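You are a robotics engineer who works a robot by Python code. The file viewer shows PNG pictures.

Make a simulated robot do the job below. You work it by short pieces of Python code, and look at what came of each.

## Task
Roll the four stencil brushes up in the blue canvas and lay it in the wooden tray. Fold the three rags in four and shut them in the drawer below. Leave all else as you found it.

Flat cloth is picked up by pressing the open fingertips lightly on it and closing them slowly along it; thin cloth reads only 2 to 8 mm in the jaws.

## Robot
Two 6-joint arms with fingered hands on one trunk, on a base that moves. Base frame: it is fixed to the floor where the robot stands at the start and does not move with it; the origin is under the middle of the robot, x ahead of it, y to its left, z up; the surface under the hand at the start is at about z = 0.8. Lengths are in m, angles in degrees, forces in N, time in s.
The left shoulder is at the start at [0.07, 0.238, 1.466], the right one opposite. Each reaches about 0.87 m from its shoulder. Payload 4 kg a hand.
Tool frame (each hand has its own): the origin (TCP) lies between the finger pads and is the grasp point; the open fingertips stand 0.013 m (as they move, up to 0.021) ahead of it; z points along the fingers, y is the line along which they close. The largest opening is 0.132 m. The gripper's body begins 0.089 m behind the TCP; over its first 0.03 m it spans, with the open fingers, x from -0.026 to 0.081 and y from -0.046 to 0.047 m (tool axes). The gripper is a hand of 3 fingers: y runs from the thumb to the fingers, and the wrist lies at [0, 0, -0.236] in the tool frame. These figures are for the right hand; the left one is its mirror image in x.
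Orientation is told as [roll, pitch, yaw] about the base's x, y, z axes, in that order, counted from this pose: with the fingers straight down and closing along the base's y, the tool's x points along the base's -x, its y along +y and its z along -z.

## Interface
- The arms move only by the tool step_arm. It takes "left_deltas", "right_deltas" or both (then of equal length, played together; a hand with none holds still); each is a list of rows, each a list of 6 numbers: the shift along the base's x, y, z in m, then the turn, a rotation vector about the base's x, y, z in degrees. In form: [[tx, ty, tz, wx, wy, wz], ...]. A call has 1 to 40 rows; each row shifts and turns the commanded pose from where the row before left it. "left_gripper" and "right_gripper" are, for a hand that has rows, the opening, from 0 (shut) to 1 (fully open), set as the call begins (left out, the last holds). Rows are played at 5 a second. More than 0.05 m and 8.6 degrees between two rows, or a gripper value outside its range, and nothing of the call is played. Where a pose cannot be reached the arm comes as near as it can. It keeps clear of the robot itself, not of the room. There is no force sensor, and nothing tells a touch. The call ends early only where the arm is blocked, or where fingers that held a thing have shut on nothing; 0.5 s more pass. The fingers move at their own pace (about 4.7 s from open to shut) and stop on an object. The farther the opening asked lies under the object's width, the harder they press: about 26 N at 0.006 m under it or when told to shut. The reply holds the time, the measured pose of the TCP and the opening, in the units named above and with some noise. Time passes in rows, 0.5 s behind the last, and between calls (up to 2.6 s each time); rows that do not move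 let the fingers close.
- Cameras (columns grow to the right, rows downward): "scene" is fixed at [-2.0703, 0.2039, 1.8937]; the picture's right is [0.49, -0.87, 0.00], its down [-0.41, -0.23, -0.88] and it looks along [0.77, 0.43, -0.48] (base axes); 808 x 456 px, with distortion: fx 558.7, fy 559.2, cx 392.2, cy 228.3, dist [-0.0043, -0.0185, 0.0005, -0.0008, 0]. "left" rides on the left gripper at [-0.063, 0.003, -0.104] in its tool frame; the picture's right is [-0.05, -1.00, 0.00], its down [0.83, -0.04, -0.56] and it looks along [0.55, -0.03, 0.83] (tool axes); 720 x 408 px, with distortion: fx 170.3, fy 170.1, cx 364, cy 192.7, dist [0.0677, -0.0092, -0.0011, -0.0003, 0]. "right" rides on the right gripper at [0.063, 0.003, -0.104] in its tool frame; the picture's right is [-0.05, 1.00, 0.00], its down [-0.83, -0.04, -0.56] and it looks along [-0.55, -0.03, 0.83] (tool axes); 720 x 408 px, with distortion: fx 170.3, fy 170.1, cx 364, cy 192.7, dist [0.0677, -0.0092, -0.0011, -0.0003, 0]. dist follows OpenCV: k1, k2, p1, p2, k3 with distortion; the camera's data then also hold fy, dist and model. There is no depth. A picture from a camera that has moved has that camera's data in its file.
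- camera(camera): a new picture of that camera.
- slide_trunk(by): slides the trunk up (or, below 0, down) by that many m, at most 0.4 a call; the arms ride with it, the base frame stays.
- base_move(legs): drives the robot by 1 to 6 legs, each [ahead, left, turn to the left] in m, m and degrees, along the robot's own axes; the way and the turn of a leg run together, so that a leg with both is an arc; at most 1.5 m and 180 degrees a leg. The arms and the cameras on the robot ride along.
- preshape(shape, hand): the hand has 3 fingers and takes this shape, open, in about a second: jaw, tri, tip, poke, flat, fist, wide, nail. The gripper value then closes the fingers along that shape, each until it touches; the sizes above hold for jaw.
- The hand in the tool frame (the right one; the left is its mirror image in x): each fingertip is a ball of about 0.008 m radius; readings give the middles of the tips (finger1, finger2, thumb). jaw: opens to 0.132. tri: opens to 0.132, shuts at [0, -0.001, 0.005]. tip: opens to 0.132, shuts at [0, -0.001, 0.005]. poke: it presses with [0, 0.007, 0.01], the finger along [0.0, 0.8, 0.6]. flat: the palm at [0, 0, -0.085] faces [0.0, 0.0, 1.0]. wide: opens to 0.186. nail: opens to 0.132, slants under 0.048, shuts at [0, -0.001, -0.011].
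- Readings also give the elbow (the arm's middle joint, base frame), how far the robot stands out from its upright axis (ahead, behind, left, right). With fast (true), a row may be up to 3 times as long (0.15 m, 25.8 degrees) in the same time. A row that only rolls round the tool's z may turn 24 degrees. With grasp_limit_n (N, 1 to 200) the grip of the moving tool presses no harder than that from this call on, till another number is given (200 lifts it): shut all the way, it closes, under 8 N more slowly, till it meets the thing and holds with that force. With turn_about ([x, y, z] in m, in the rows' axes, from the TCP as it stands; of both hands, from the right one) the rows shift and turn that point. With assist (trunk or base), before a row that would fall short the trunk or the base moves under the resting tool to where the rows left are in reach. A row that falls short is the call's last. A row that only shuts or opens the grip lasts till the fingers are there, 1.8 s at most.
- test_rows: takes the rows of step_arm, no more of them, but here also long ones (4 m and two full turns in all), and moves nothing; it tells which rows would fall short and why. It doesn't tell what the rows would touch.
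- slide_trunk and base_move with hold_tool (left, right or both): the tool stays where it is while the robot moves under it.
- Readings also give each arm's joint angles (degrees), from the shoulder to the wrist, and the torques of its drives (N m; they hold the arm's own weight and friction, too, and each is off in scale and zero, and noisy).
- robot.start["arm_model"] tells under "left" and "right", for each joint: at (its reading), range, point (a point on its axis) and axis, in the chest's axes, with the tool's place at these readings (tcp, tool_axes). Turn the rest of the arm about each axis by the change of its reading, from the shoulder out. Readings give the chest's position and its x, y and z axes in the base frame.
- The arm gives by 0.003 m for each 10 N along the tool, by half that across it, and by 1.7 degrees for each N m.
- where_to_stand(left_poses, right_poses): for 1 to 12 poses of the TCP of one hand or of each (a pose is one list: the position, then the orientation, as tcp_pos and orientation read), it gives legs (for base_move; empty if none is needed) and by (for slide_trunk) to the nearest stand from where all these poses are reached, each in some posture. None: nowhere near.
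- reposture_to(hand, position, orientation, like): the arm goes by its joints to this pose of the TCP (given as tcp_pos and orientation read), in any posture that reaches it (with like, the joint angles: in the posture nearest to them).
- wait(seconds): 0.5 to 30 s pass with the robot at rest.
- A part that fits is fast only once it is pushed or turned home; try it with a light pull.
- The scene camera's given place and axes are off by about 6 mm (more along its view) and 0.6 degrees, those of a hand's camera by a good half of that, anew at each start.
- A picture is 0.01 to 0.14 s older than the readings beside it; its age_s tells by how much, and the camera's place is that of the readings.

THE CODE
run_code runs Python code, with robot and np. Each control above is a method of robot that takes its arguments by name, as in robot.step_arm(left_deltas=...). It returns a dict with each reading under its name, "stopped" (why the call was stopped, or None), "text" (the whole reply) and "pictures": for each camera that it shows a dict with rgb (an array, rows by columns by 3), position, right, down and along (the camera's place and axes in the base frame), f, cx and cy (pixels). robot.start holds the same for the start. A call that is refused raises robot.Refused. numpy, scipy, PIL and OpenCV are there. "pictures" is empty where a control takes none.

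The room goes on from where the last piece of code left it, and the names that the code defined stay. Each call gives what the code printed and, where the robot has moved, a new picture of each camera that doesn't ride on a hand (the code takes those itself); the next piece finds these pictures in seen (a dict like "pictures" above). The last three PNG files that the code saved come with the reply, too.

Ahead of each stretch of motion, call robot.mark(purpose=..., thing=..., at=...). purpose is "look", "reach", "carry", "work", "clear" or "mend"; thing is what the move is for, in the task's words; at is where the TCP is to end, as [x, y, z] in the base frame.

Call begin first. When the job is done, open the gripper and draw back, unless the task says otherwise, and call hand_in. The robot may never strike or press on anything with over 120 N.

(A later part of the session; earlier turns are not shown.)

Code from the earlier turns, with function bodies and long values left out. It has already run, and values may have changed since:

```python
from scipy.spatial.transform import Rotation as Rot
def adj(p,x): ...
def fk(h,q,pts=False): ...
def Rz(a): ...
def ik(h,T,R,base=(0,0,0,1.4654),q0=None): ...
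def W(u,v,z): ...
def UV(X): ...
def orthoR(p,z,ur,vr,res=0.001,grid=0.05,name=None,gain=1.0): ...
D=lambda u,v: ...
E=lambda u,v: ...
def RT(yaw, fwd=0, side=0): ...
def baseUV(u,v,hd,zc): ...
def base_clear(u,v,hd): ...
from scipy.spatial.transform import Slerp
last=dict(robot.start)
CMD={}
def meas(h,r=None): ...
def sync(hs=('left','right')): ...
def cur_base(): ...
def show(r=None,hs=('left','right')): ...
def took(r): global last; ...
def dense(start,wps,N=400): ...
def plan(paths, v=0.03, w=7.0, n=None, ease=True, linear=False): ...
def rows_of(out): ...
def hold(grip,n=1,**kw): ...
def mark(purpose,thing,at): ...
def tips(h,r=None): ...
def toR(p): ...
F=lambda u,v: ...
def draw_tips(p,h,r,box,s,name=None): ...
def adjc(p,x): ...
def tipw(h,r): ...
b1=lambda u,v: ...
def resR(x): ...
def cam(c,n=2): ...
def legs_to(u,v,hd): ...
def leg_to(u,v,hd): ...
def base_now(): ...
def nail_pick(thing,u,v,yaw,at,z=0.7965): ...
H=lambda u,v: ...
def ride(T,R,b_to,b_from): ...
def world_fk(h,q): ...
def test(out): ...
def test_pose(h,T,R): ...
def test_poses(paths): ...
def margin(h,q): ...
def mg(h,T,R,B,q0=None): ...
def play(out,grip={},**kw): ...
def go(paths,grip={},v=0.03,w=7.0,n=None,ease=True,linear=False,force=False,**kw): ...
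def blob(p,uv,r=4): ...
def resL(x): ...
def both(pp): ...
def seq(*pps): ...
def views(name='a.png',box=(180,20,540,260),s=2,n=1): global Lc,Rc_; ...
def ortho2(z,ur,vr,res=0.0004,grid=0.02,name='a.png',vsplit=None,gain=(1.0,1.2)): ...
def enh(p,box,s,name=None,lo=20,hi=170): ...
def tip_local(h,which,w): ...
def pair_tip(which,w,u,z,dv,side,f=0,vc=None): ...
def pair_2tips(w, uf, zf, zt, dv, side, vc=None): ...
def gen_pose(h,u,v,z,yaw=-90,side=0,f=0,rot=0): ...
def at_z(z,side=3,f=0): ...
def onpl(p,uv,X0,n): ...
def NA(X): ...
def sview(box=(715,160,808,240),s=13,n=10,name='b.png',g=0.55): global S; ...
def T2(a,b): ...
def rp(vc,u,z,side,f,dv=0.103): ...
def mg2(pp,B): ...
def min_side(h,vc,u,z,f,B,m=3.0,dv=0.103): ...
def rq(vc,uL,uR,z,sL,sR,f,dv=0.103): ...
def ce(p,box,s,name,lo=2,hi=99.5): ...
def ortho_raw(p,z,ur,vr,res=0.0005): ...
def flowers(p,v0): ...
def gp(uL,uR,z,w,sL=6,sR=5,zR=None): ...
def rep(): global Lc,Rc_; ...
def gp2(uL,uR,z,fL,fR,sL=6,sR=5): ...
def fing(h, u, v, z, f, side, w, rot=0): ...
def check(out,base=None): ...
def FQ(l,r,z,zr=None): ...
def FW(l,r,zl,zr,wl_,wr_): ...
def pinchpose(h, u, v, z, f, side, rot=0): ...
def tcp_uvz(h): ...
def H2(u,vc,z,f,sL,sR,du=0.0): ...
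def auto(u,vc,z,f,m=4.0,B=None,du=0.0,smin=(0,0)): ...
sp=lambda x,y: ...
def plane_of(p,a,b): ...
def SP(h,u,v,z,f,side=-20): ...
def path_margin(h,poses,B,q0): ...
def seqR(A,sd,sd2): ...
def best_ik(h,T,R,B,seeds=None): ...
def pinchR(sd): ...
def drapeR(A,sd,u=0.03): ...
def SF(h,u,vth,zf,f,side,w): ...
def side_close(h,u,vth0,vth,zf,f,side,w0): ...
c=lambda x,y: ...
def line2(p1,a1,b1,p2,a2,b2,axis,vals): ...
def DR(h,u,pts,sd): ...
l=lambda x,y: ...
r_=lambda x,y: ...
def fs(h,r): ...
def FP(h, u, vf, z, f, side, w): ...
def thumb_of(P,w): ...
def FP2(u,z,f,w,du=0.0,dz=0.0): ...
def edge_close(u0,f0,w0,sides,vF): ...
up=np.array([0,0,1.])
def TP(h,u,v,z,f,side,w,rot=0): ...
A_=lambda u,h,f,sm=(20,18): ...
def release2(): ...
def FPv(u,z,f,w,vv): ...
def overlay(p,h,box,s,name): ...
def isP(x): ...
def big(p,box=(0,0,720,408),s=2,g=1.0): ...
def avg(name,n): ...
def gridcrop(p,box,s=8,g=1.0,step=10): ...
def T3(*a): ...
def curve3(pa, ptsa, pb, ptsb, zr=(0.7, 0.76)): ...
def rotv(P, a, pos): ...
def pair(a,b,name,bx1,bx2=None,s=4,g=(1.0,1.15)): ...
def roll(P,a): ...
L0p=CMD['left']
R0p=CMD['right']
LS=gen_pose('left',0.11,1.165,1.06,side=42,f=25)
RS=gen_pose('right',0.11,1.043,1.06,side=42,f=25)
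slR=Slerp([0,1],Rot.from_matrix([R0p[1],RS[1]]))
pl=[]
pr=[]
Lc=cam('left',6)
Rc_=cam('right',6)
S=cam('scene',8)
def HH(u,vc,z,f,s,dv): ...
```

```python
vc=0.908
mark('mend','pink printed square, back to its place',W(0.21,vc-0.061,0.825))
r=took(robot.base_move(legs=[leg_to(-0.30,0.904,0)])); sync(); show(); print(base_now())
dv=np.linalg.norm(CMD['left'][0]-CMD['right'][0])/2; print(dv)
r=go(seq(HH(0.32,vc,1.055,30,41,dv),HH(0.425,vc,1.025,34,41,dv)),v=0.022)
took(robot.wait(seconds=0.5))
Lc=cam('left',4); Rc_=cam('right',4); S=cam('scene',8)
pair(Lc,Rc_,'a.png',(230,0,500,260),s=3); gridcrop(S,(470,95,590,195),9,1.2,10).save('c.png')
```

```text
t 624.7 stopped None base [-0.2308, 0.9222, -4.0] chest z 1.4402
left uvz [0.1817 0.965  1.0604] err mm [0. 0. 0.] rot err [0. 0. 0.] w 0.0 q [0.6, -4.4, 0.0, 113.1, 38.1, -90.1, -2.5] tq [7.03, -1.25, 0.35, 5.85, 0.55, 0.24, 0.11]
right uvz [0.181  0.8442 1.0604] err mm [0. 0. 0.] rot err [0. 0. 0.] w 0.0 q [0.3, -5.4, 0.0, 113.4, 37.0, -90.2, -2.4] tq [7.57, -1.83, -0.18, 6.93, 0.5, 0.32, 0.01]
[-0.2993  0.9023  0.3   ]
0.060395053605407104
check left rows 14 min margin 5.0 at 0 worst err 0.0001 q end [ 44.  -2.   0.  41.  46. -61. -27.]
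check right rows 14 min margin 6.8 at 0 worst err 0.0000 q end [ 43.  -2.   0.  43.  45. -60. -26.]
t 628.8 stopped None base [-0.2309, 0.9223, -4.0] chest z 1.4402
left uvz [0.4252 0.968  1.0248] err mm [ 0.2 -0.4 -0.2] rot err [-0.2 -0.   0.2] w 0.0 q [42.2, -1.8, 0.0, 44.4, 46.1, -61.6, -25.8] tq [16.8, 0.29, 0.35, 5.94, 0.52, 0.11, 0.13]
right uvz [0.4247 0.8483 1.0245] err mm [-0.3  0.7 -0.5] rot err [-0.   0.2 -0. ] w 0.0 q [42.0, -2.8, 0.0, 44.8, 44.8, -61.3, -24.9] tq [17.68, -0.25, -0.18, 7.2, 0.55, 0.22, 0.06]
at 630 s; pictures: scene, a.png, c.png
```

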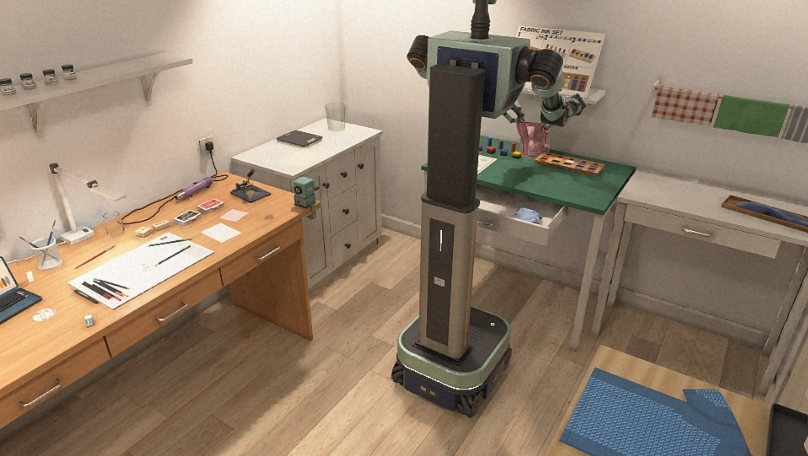

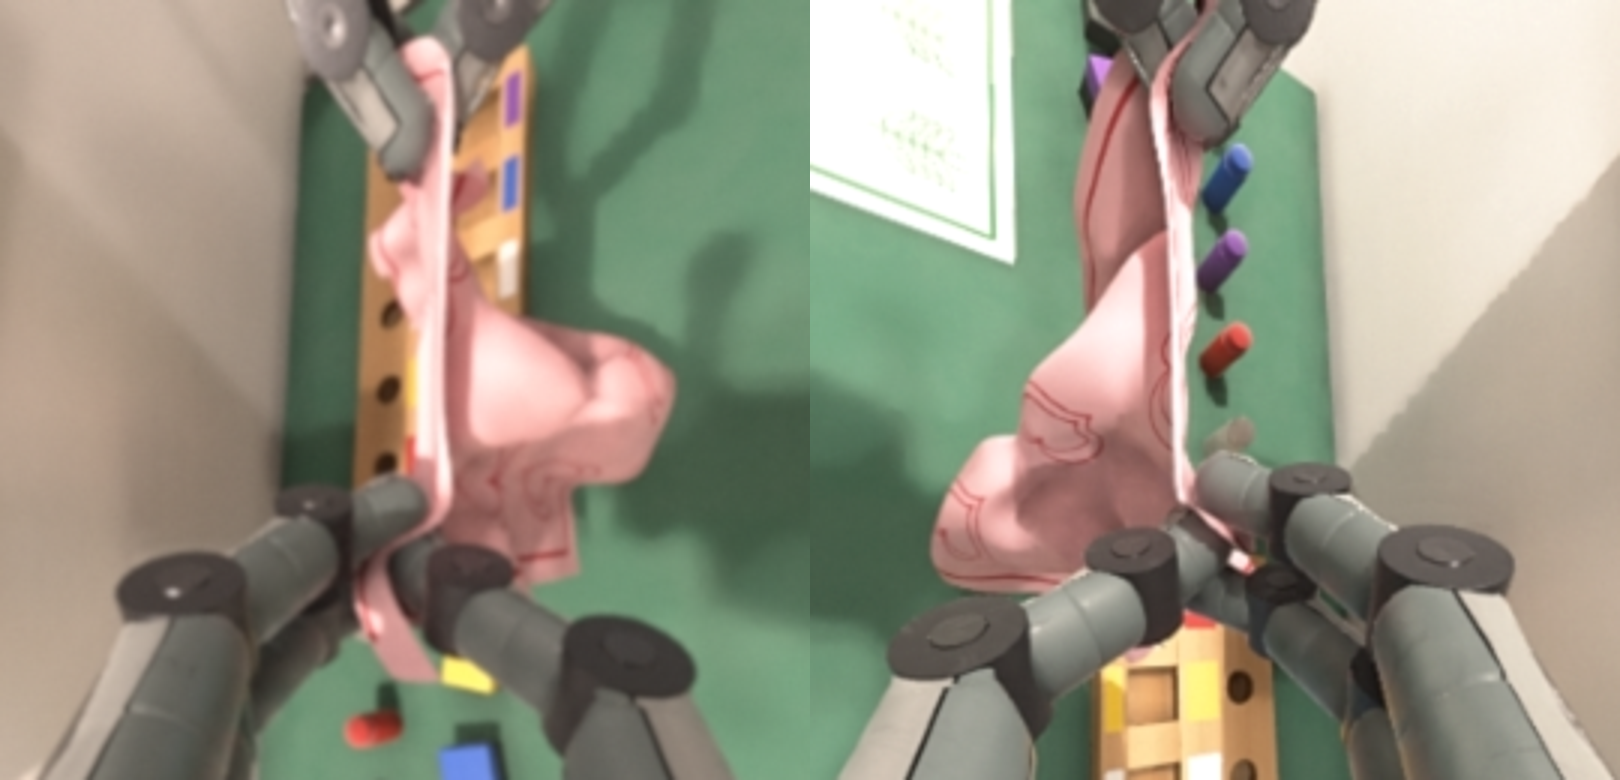

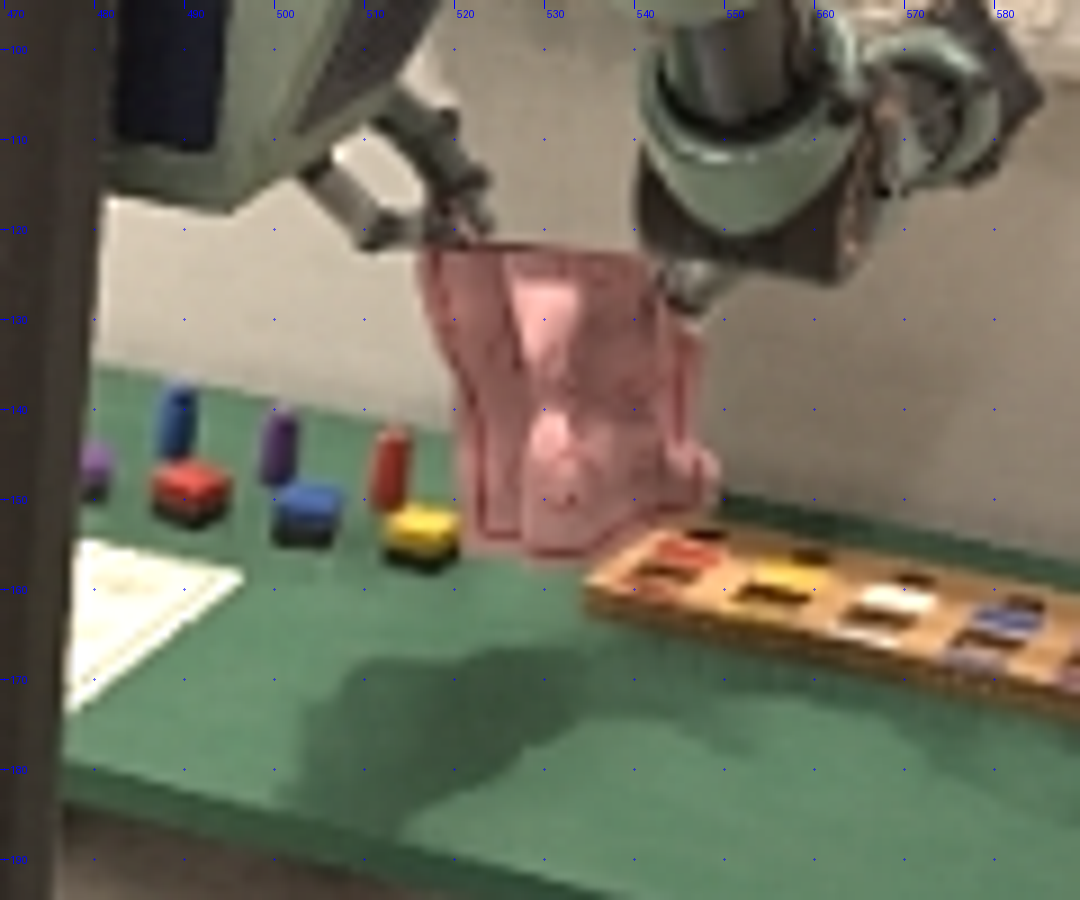

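```python
print('RL',T3((Lc,(423,192)),(S,(521,155.5))))
gridcrop(Lc,(340,0,470,240),5,1.0).save('a.png'); gridcrop(Rc_,(260,0,400,240),5,1.15).save('b.png'); S=cam('scene',24); gridcrop(S,(510,115,556,162),22,1.3,2).save('c.png')
```

```text
RL (array([0.4289, 0.946 , 0.842 ]), [[-0.3, -0.5], [-0.2, 0.0]])
at 635 s; pictures: a.png, b.png, c.png
```

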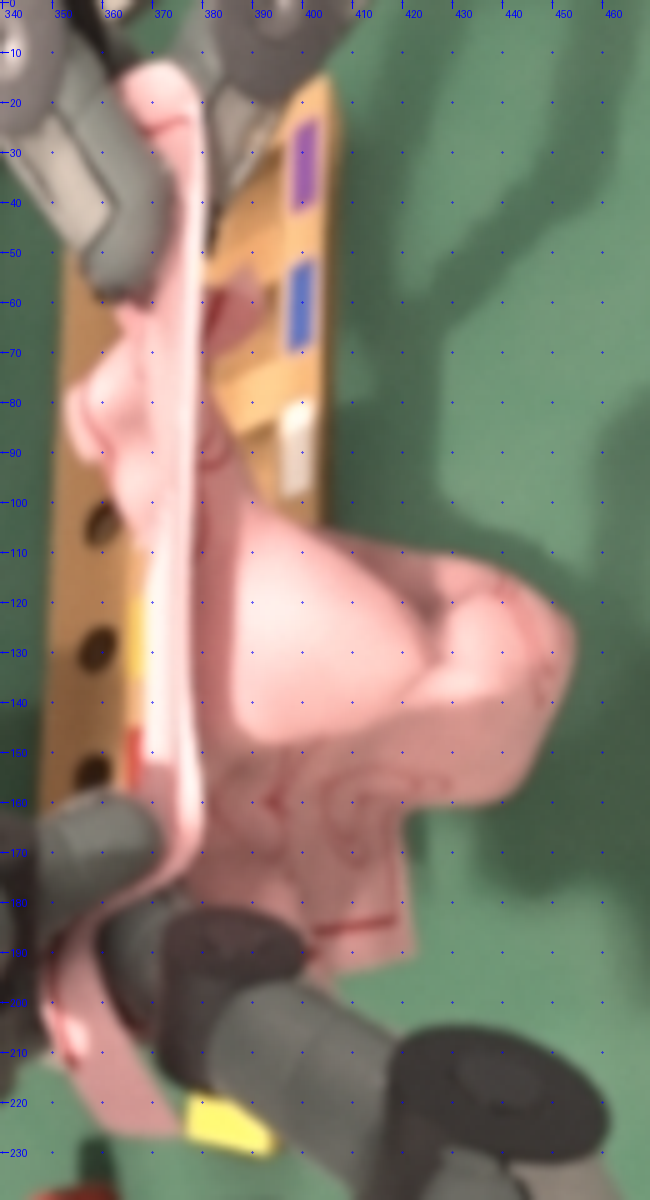

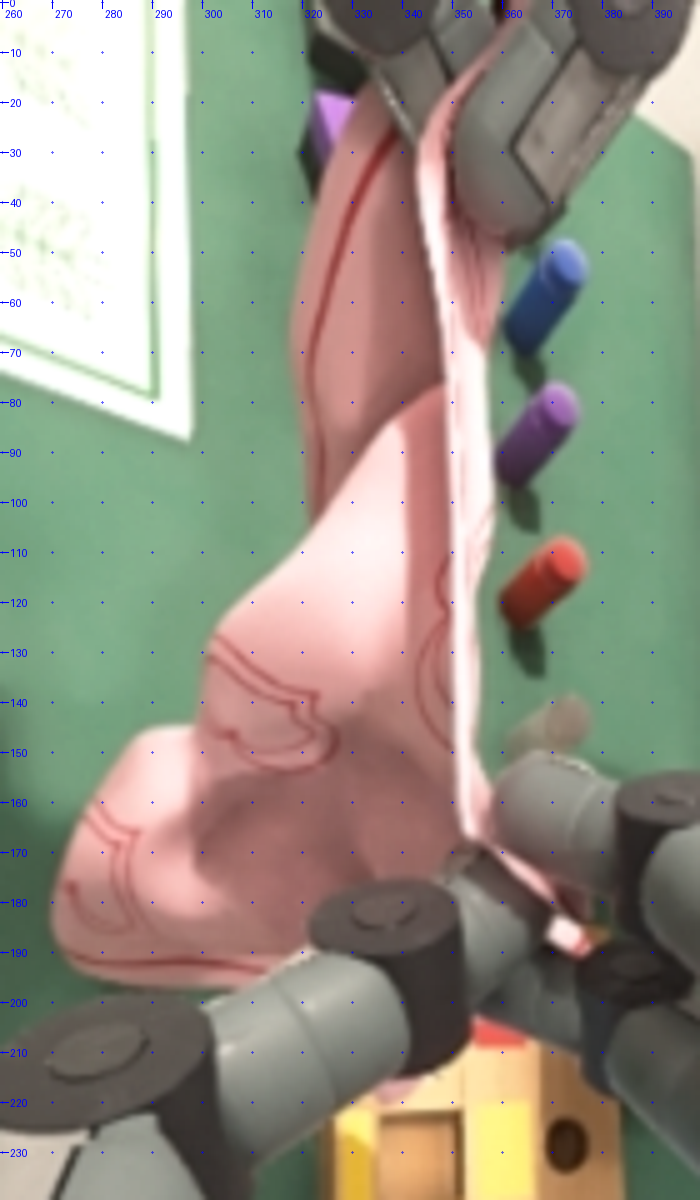

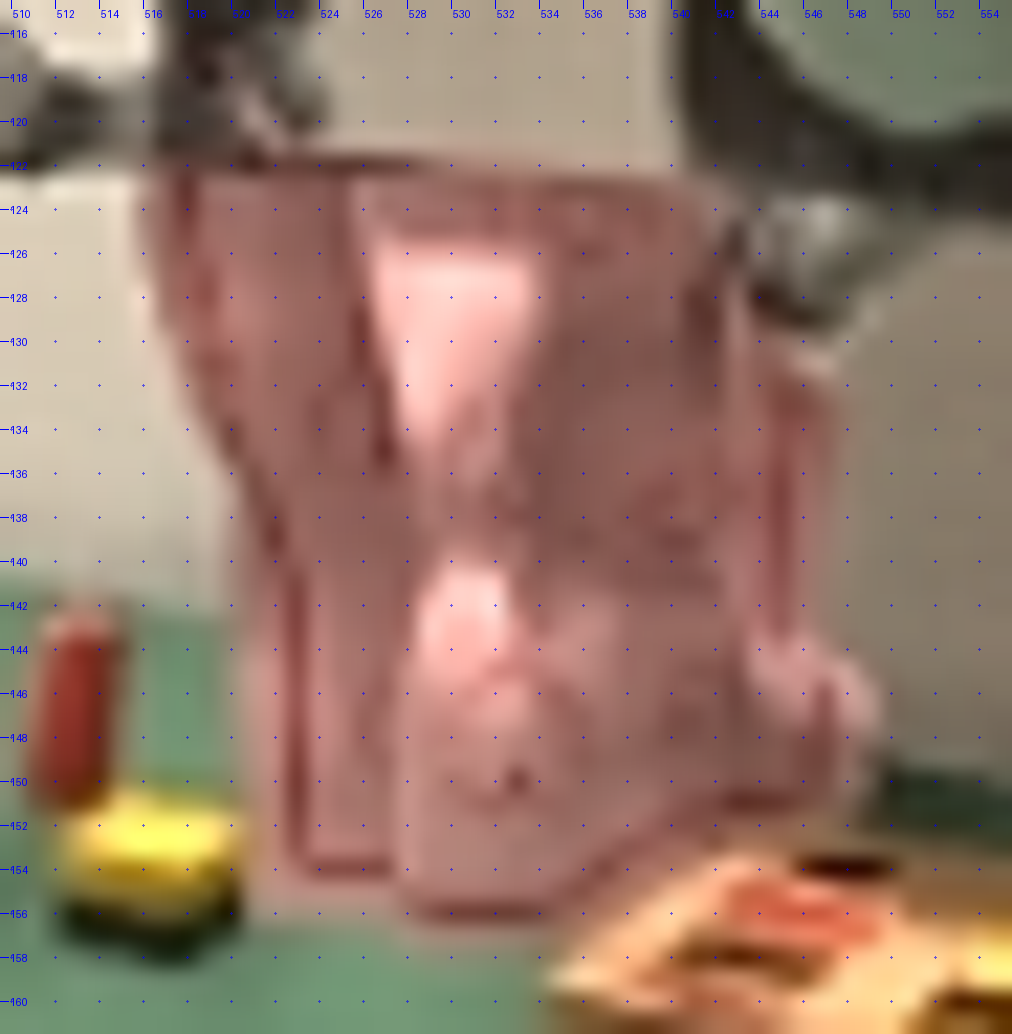

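```python
pts=[(0.412,0.99,36),(0.37,0.955,39),(0.31,0.905,42),(0.255,0.855,45),(0.215,0.828,46)]
r=go(seq(*[HH(u,vc,z,f,41,dv) for u,z,f in pts]),v=0.014)
Lc=cam('left',4); Rc_=cam('right',4); S=cam('scene',8)
pair(Lc,Rc_,'a.png',(200,0,520,260),s=2.5); gridcrop(S,(470,115,590,205),9,1.2,10).save('c.png')
ortho2(0.805,(0.14,0.48),(0.74,1.07),0.00042,0.02,'b.png')
```

```text
check left rows 23 min margin 7.4 at 13 worst err 0.0000 q end [  3.  -2.   0.  59.  69. -43. -65.]
check right rows 23 min margin 8.8 at 22 worst err 0.0000 q end [  3.  -3.   0.  60.  69. -42. -64.]
t 641.6 stopped None base [-0.2309, 0.9223, -4.0] chest z 1.4402
left uvz [0.2147 0.9681 0.8279] err mm [-0.3 -0.3 -0.1] rot err [-0.2  0.   0.1] w 0.0 q [3.0, -2.0, 0.0, 60.0, 69.6, -43.0, -64.6] tq [8.05, -1.07, 0.39, 5.04, 0.49, -0.17, 0.12]
right uvz [0.2141 0.848  0.8274] err mm [-0.9  0.4 -0.6] rot err [-0.1  0.  -0.1] w 0.0 q [2.7, -3.2, 0.0, 60.4, 68.0, -42.1, -64.1] tq [8.73, -1.32, -0.13, 5.84, 0.45, 0.02, 0.05]
at 643 s; pictures: scene, a.png, c.png, b.png
```

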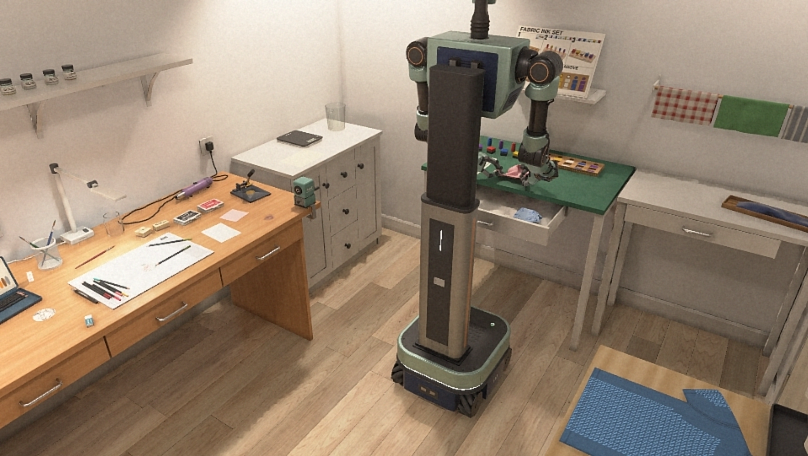

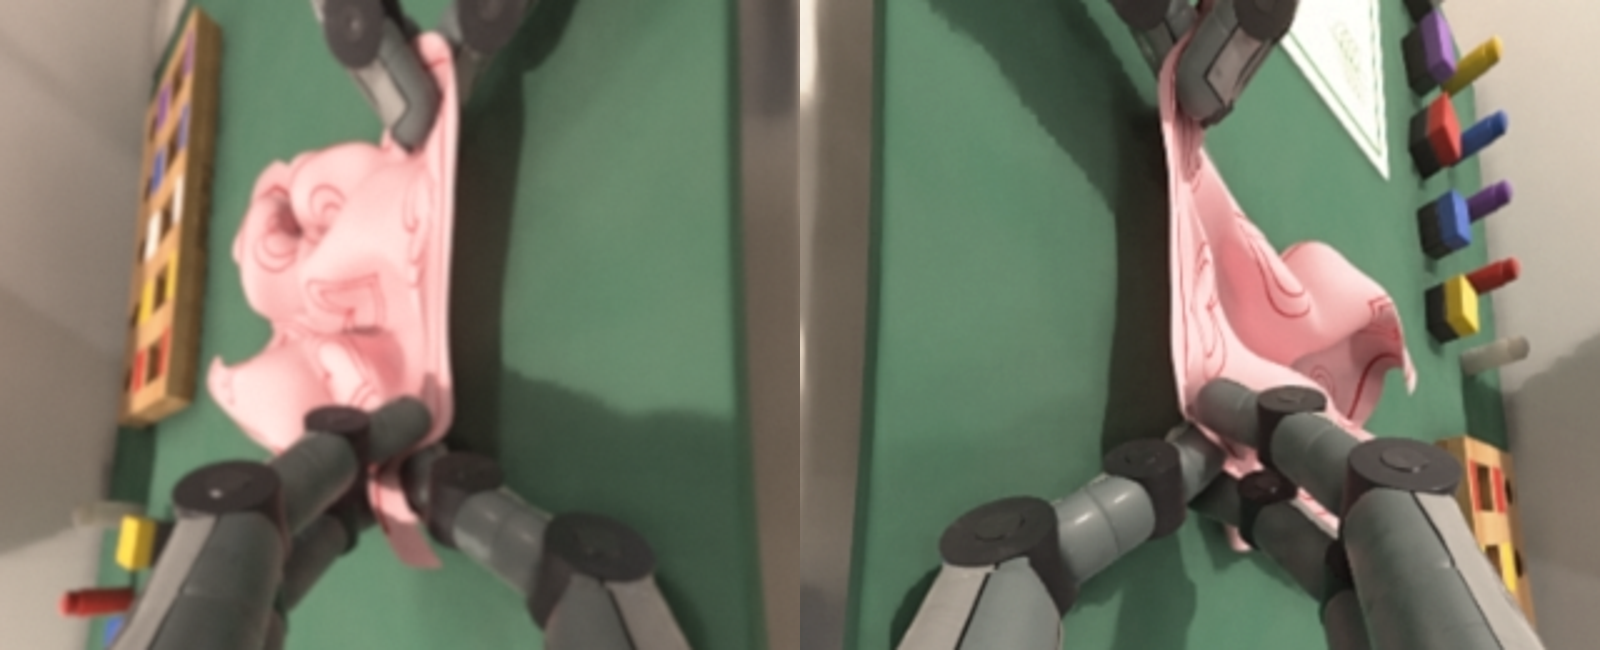

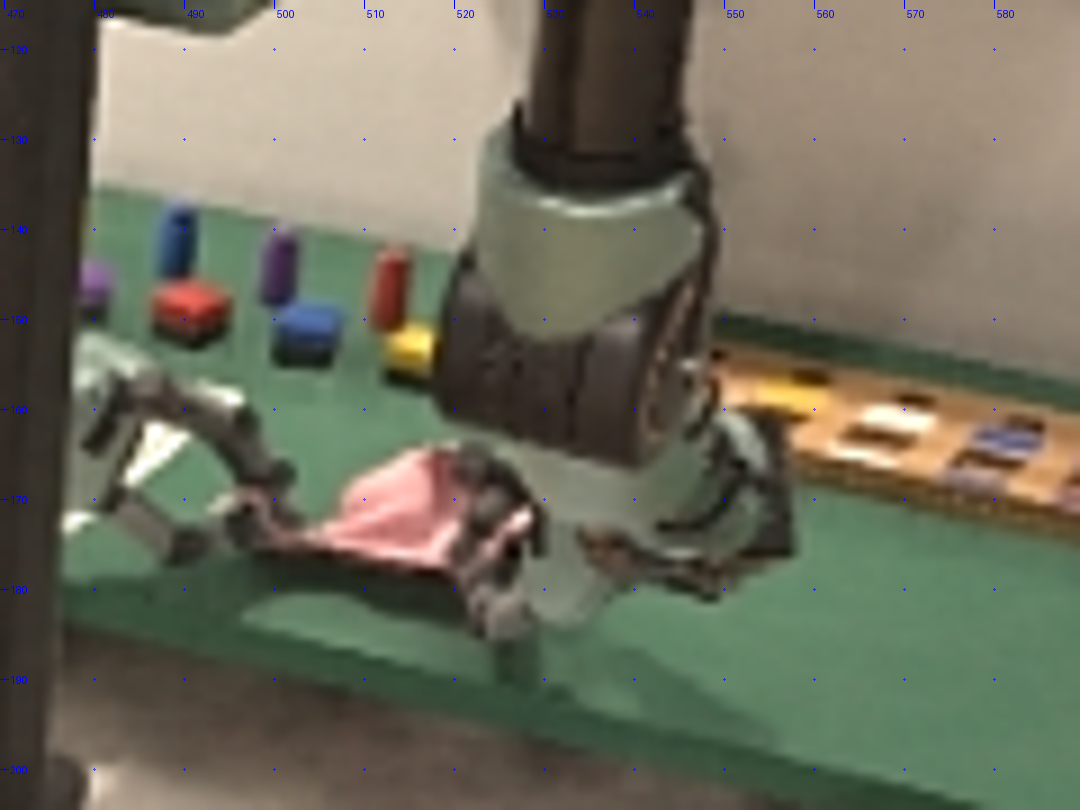

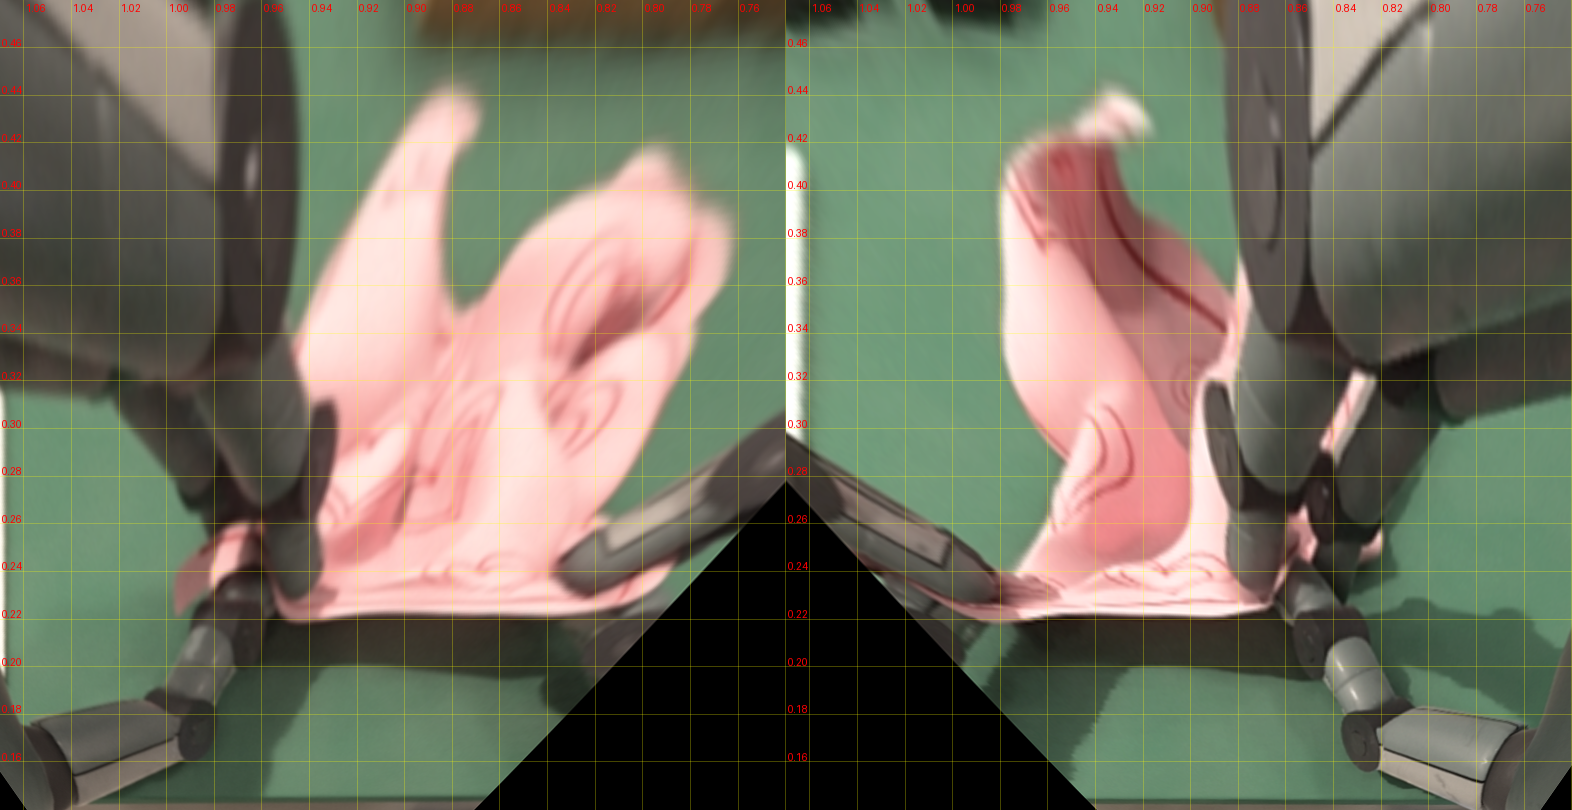

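```python
r=go(seq(HH(0.208,vc,0.826,46,39,0.072)),v=0.003,ease=False)
Lc=cam('left',2); Rc_=cam('right',2)
pair(Lc,Rc_,'a.png',(240,0,460,260),s=3.6)
```

```text
check left rows 5 min margin 7.5 at 0 worst err 0.0000 q end [  1.  -2.   0.  62.  68. -42. -63.]
check right rows 5 min margin 8.9 at 0 worst err 0.0000 q end [  1.  -2.   0.  63.  67. -41. -63.]
t 646.7 stopped None base [-0.2309, 0.9223, -4.0] chest z 1.4402
left uvz [0.2073 0.9783 0.8267] err mm [-0.7 -1.7  0.7] rot err [-0.4 -0.1 -0.4] w 0.0 q [0.8, -1.4, 0.0, 63.0, 68.3, -42.2, -63.2] tq [7.49, 2.5, 0.32, 4.81, 0.41, 0.63, 0.01]
right uvz [0.2076 0.8382 0.826 ] err mm [-0.4  2.2  0. ] rot err [-0.2 -0.1 -0.2] w 0.0 q [0.3, -2.9, 0.0, 63.5, 66.2, -40.6, -62.3] tq [7.56, 1.15, -0.19, 6.09, 0.3, 0.62, 0.01]
at 647 s; pictures: scene, a.png
```

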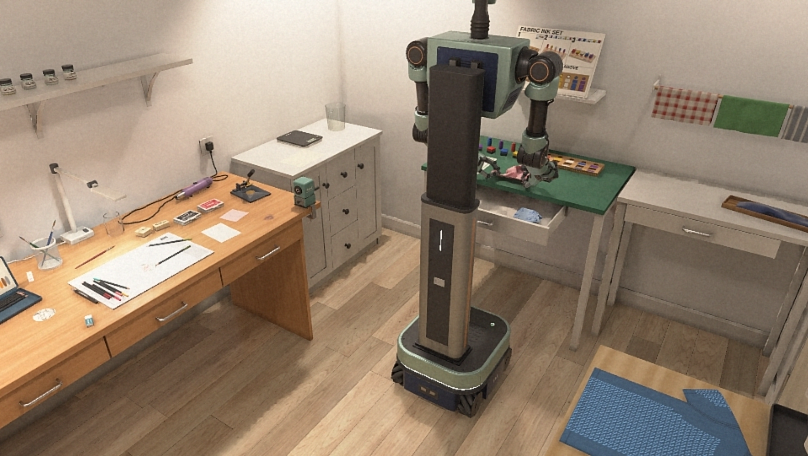

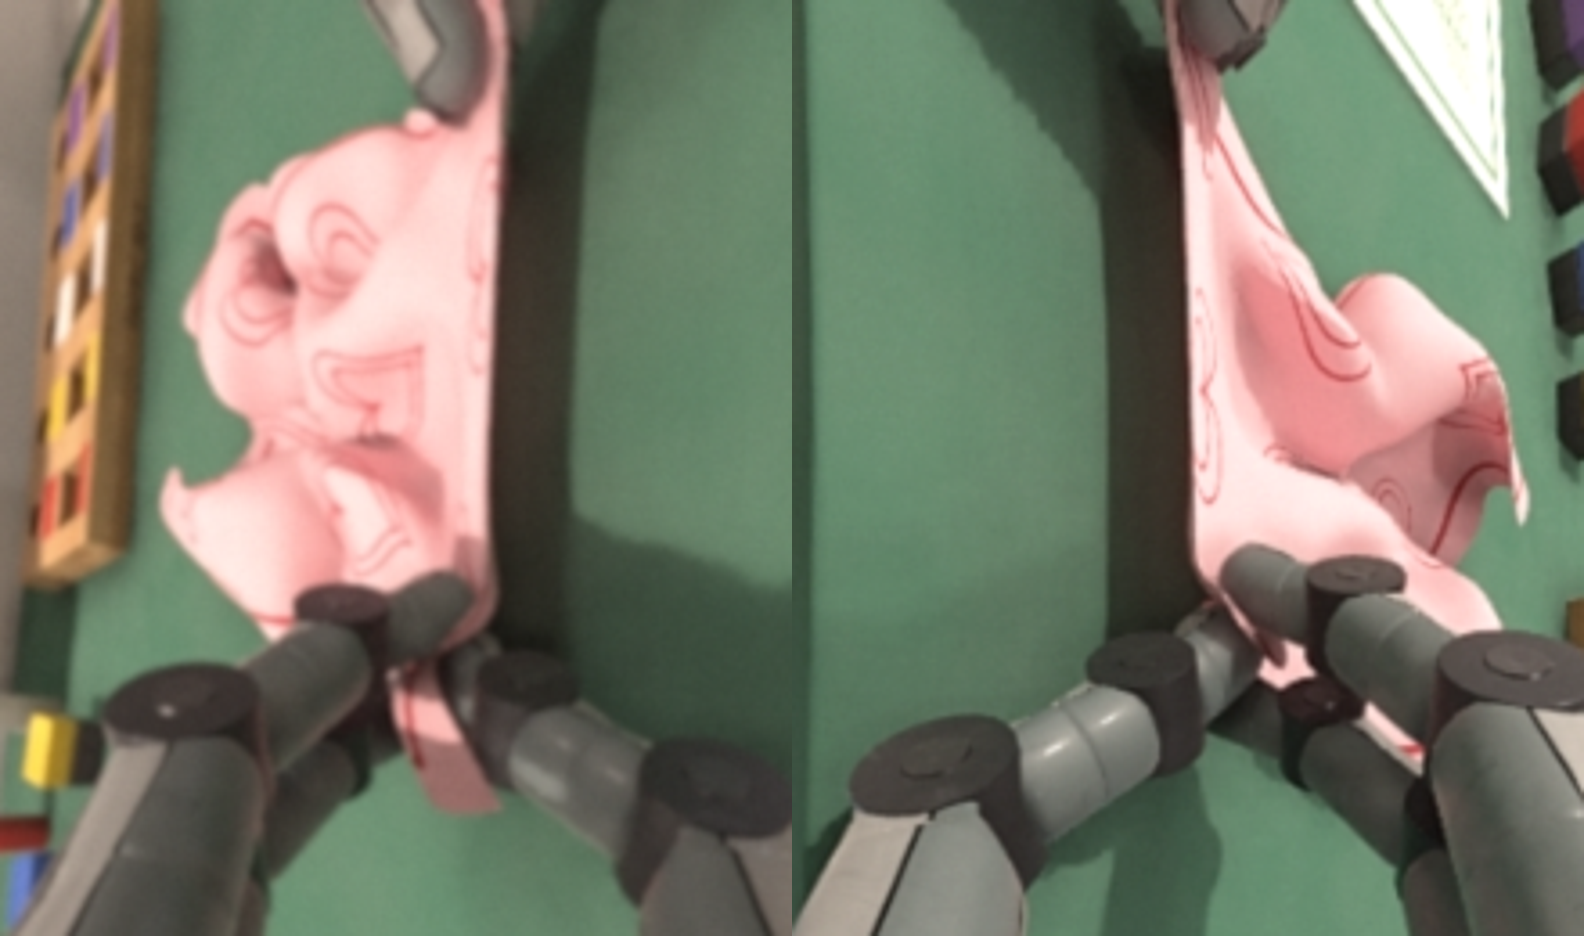

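```python
mark('clear','pink printed square',W(0.27,0.80,0.93))
out={h:[(CMD[h][0]+0.002*k*up,CMD[h][1]) for k in (1,2,3,4)] for h in ('left','right')}
r=play(out,{'left':0.028,'right':0.028})
r=go(seq(HH(0.185,vc,0.838,46,38,0.088),HH(0.19,vc,0.885,38,32,0.115),HH(0.27,vc,0.93,22,24,0.125)),v=0.02)
Lc=cam('left',6); Rc_=cam('right',6); S=cam('scene',8)
pair(Lc,Rc_,'a.png',(220,0,500,230),s=2.9)
ortho2(0.805,(0.14,0.48),(0.74,1.07),0.00042,0.02,'b.png')
```

```text
check left rows 11 min margin 7.6 at 10 worst err 0.0001 q end [ 13.  -2.   0.  81.  23. -74.  -7.]
check right rows 11 min margin 8.8 at 10 worst err 0.0001 q end [ 13.  -3.   0.  82.  22. -74.  -7.]
t 650.9 stopped None base [-0.2309, 0.9223, -4.0] chest z 1.4402
left uvz [0.2687 1.0333 0.9301] err mm [-1.3  0.3  0.1] rot err [-0.1 -0.  -0.1] w 0.0283 q [12.4, -1.7, 0.0, 82.6, 23.4, -74.4, -7.2] tq [11.47, -0.99, 0.38, 5.54, 0.39, 0.3, 0.07]
right uvz [0.2691 0.7837 0.9302] err mm [-0.9  0.7  0.2] rot err [-0.1  0.   0.2] w 0.0286 q [12.3, -3.2, 0.0, 82.7, 21.6, -74.3, -6.7] tq [10.88, -1.31, -0.22, 7.0, 0.35, 0.34, 0.03]
at 651 s; pictures: scene, a.png, b.png
```

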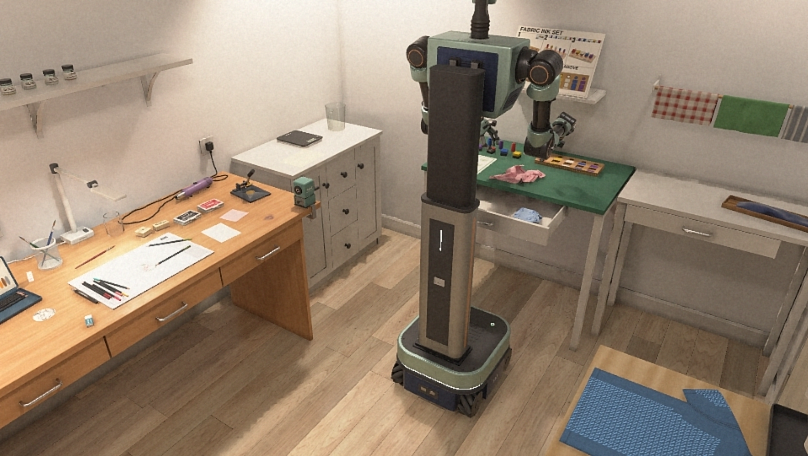

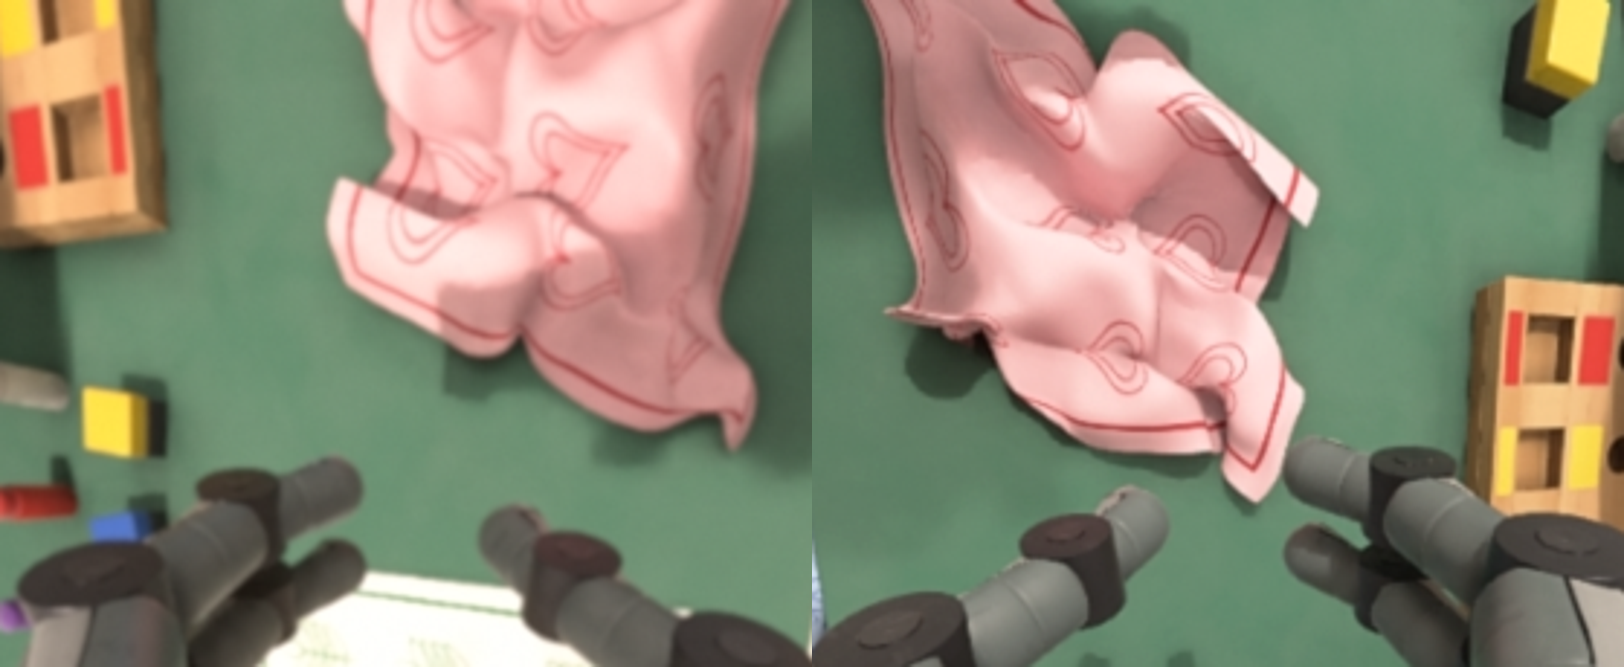

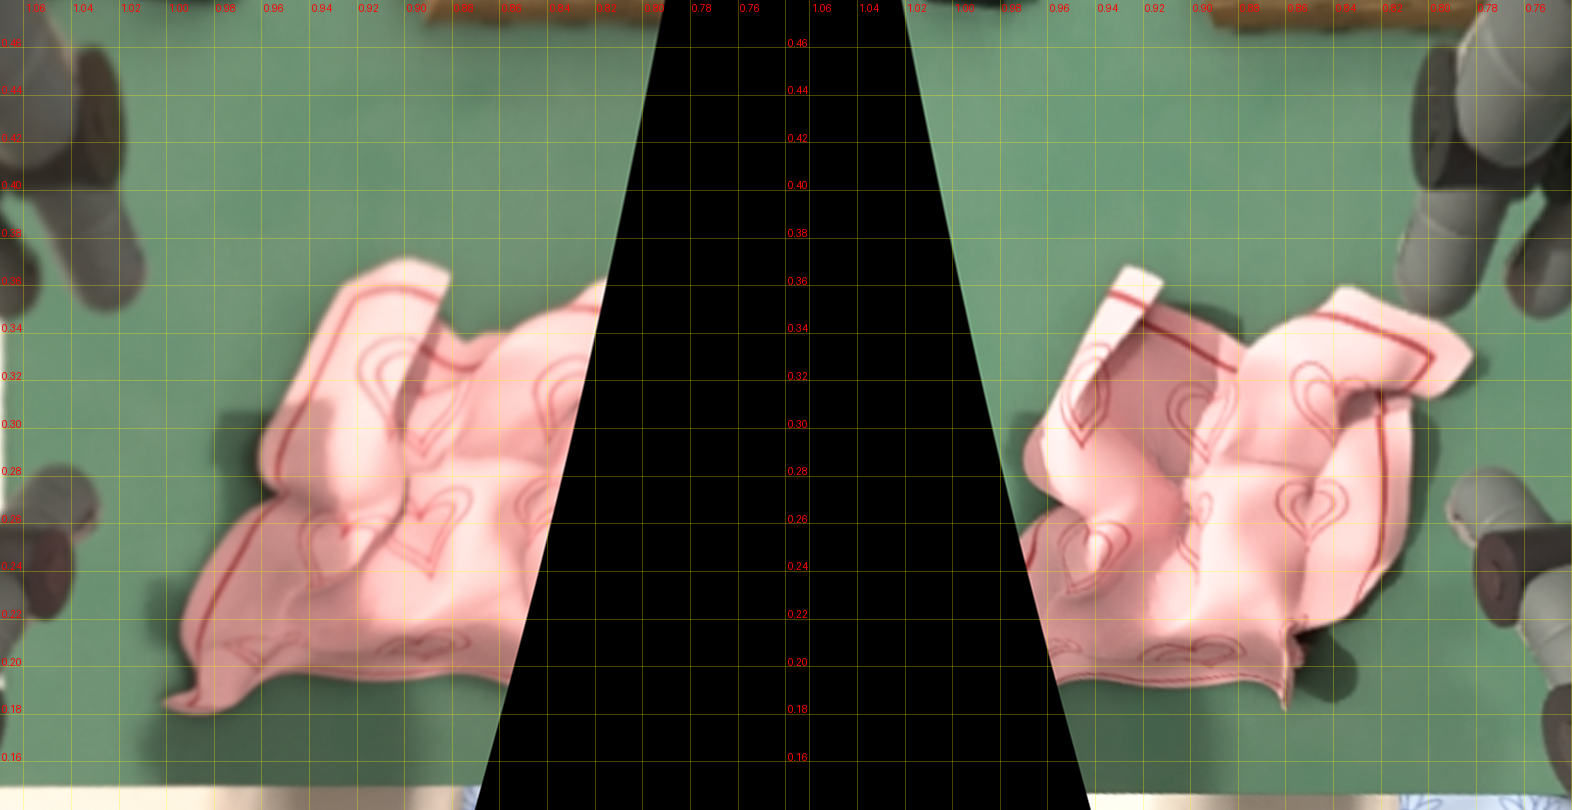

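```python
Lv,Rv=Lc,Rc_
mark('mend','pink printed square, smoothing it flat',W(0.30,0.86,0.82))
r=took(robot.preshape(shape='flat',hand='right')); print(r['right_fingertips'],r['right_grip_width'])
Rc_=cam('right',2); Lc=cam('left',2); S=cam('scene',6)
big(Rc_,s=2,g=1.1).save('a.png'); gridcrop(S,(500,95,600,195),9,1.2,10).save('c.png')
```

```text
[[0.0116, 0.0229, 0.0157], [-0.0109, 0.0226, 0.0161], [0.0008, 0.0215, 0.0013]] 0.0
at 652 s; pictures: scene, a.png, c.png
```

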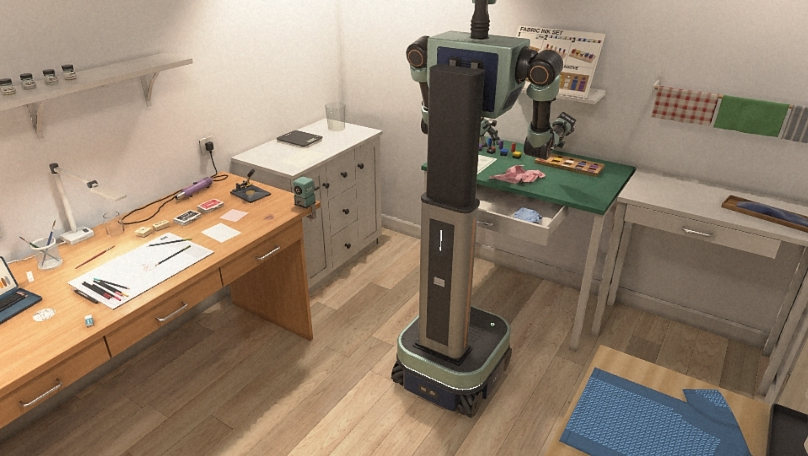

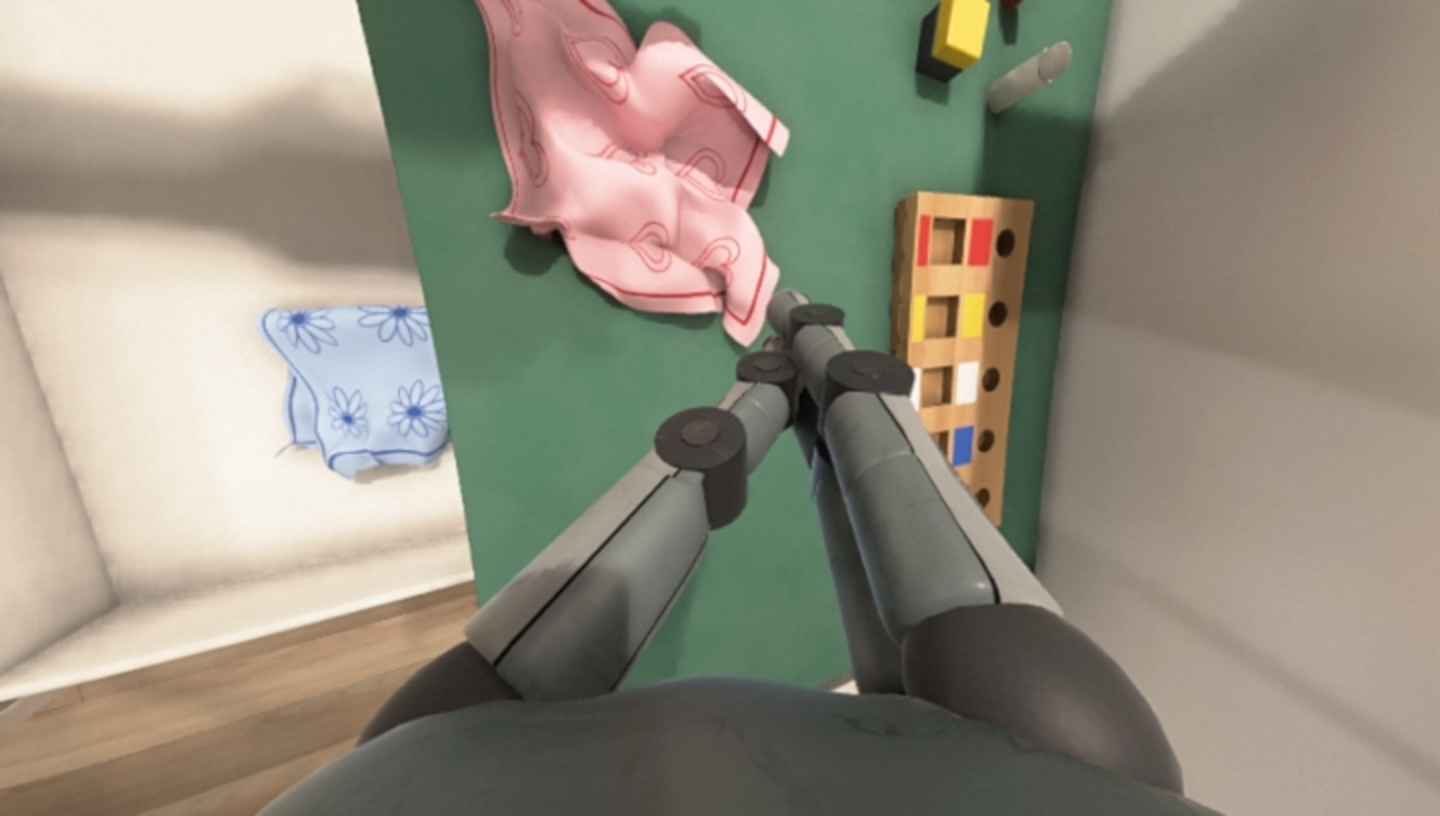

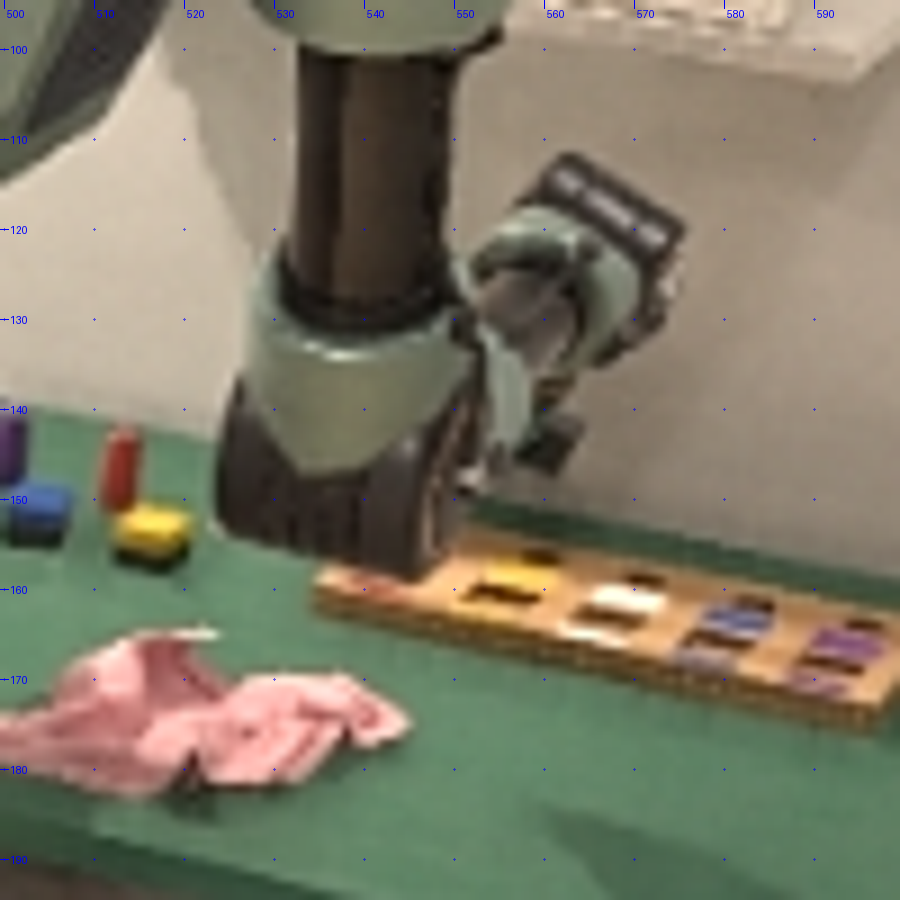

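```python
gridcrop(Lv,(320,0,500,165),7,1.0).save('a.png'); gridcrop(Rv,(230,0,410,180),7,1.15).save('b.png')
```

```text
at 652 s; pictures: a.png, b.png
```

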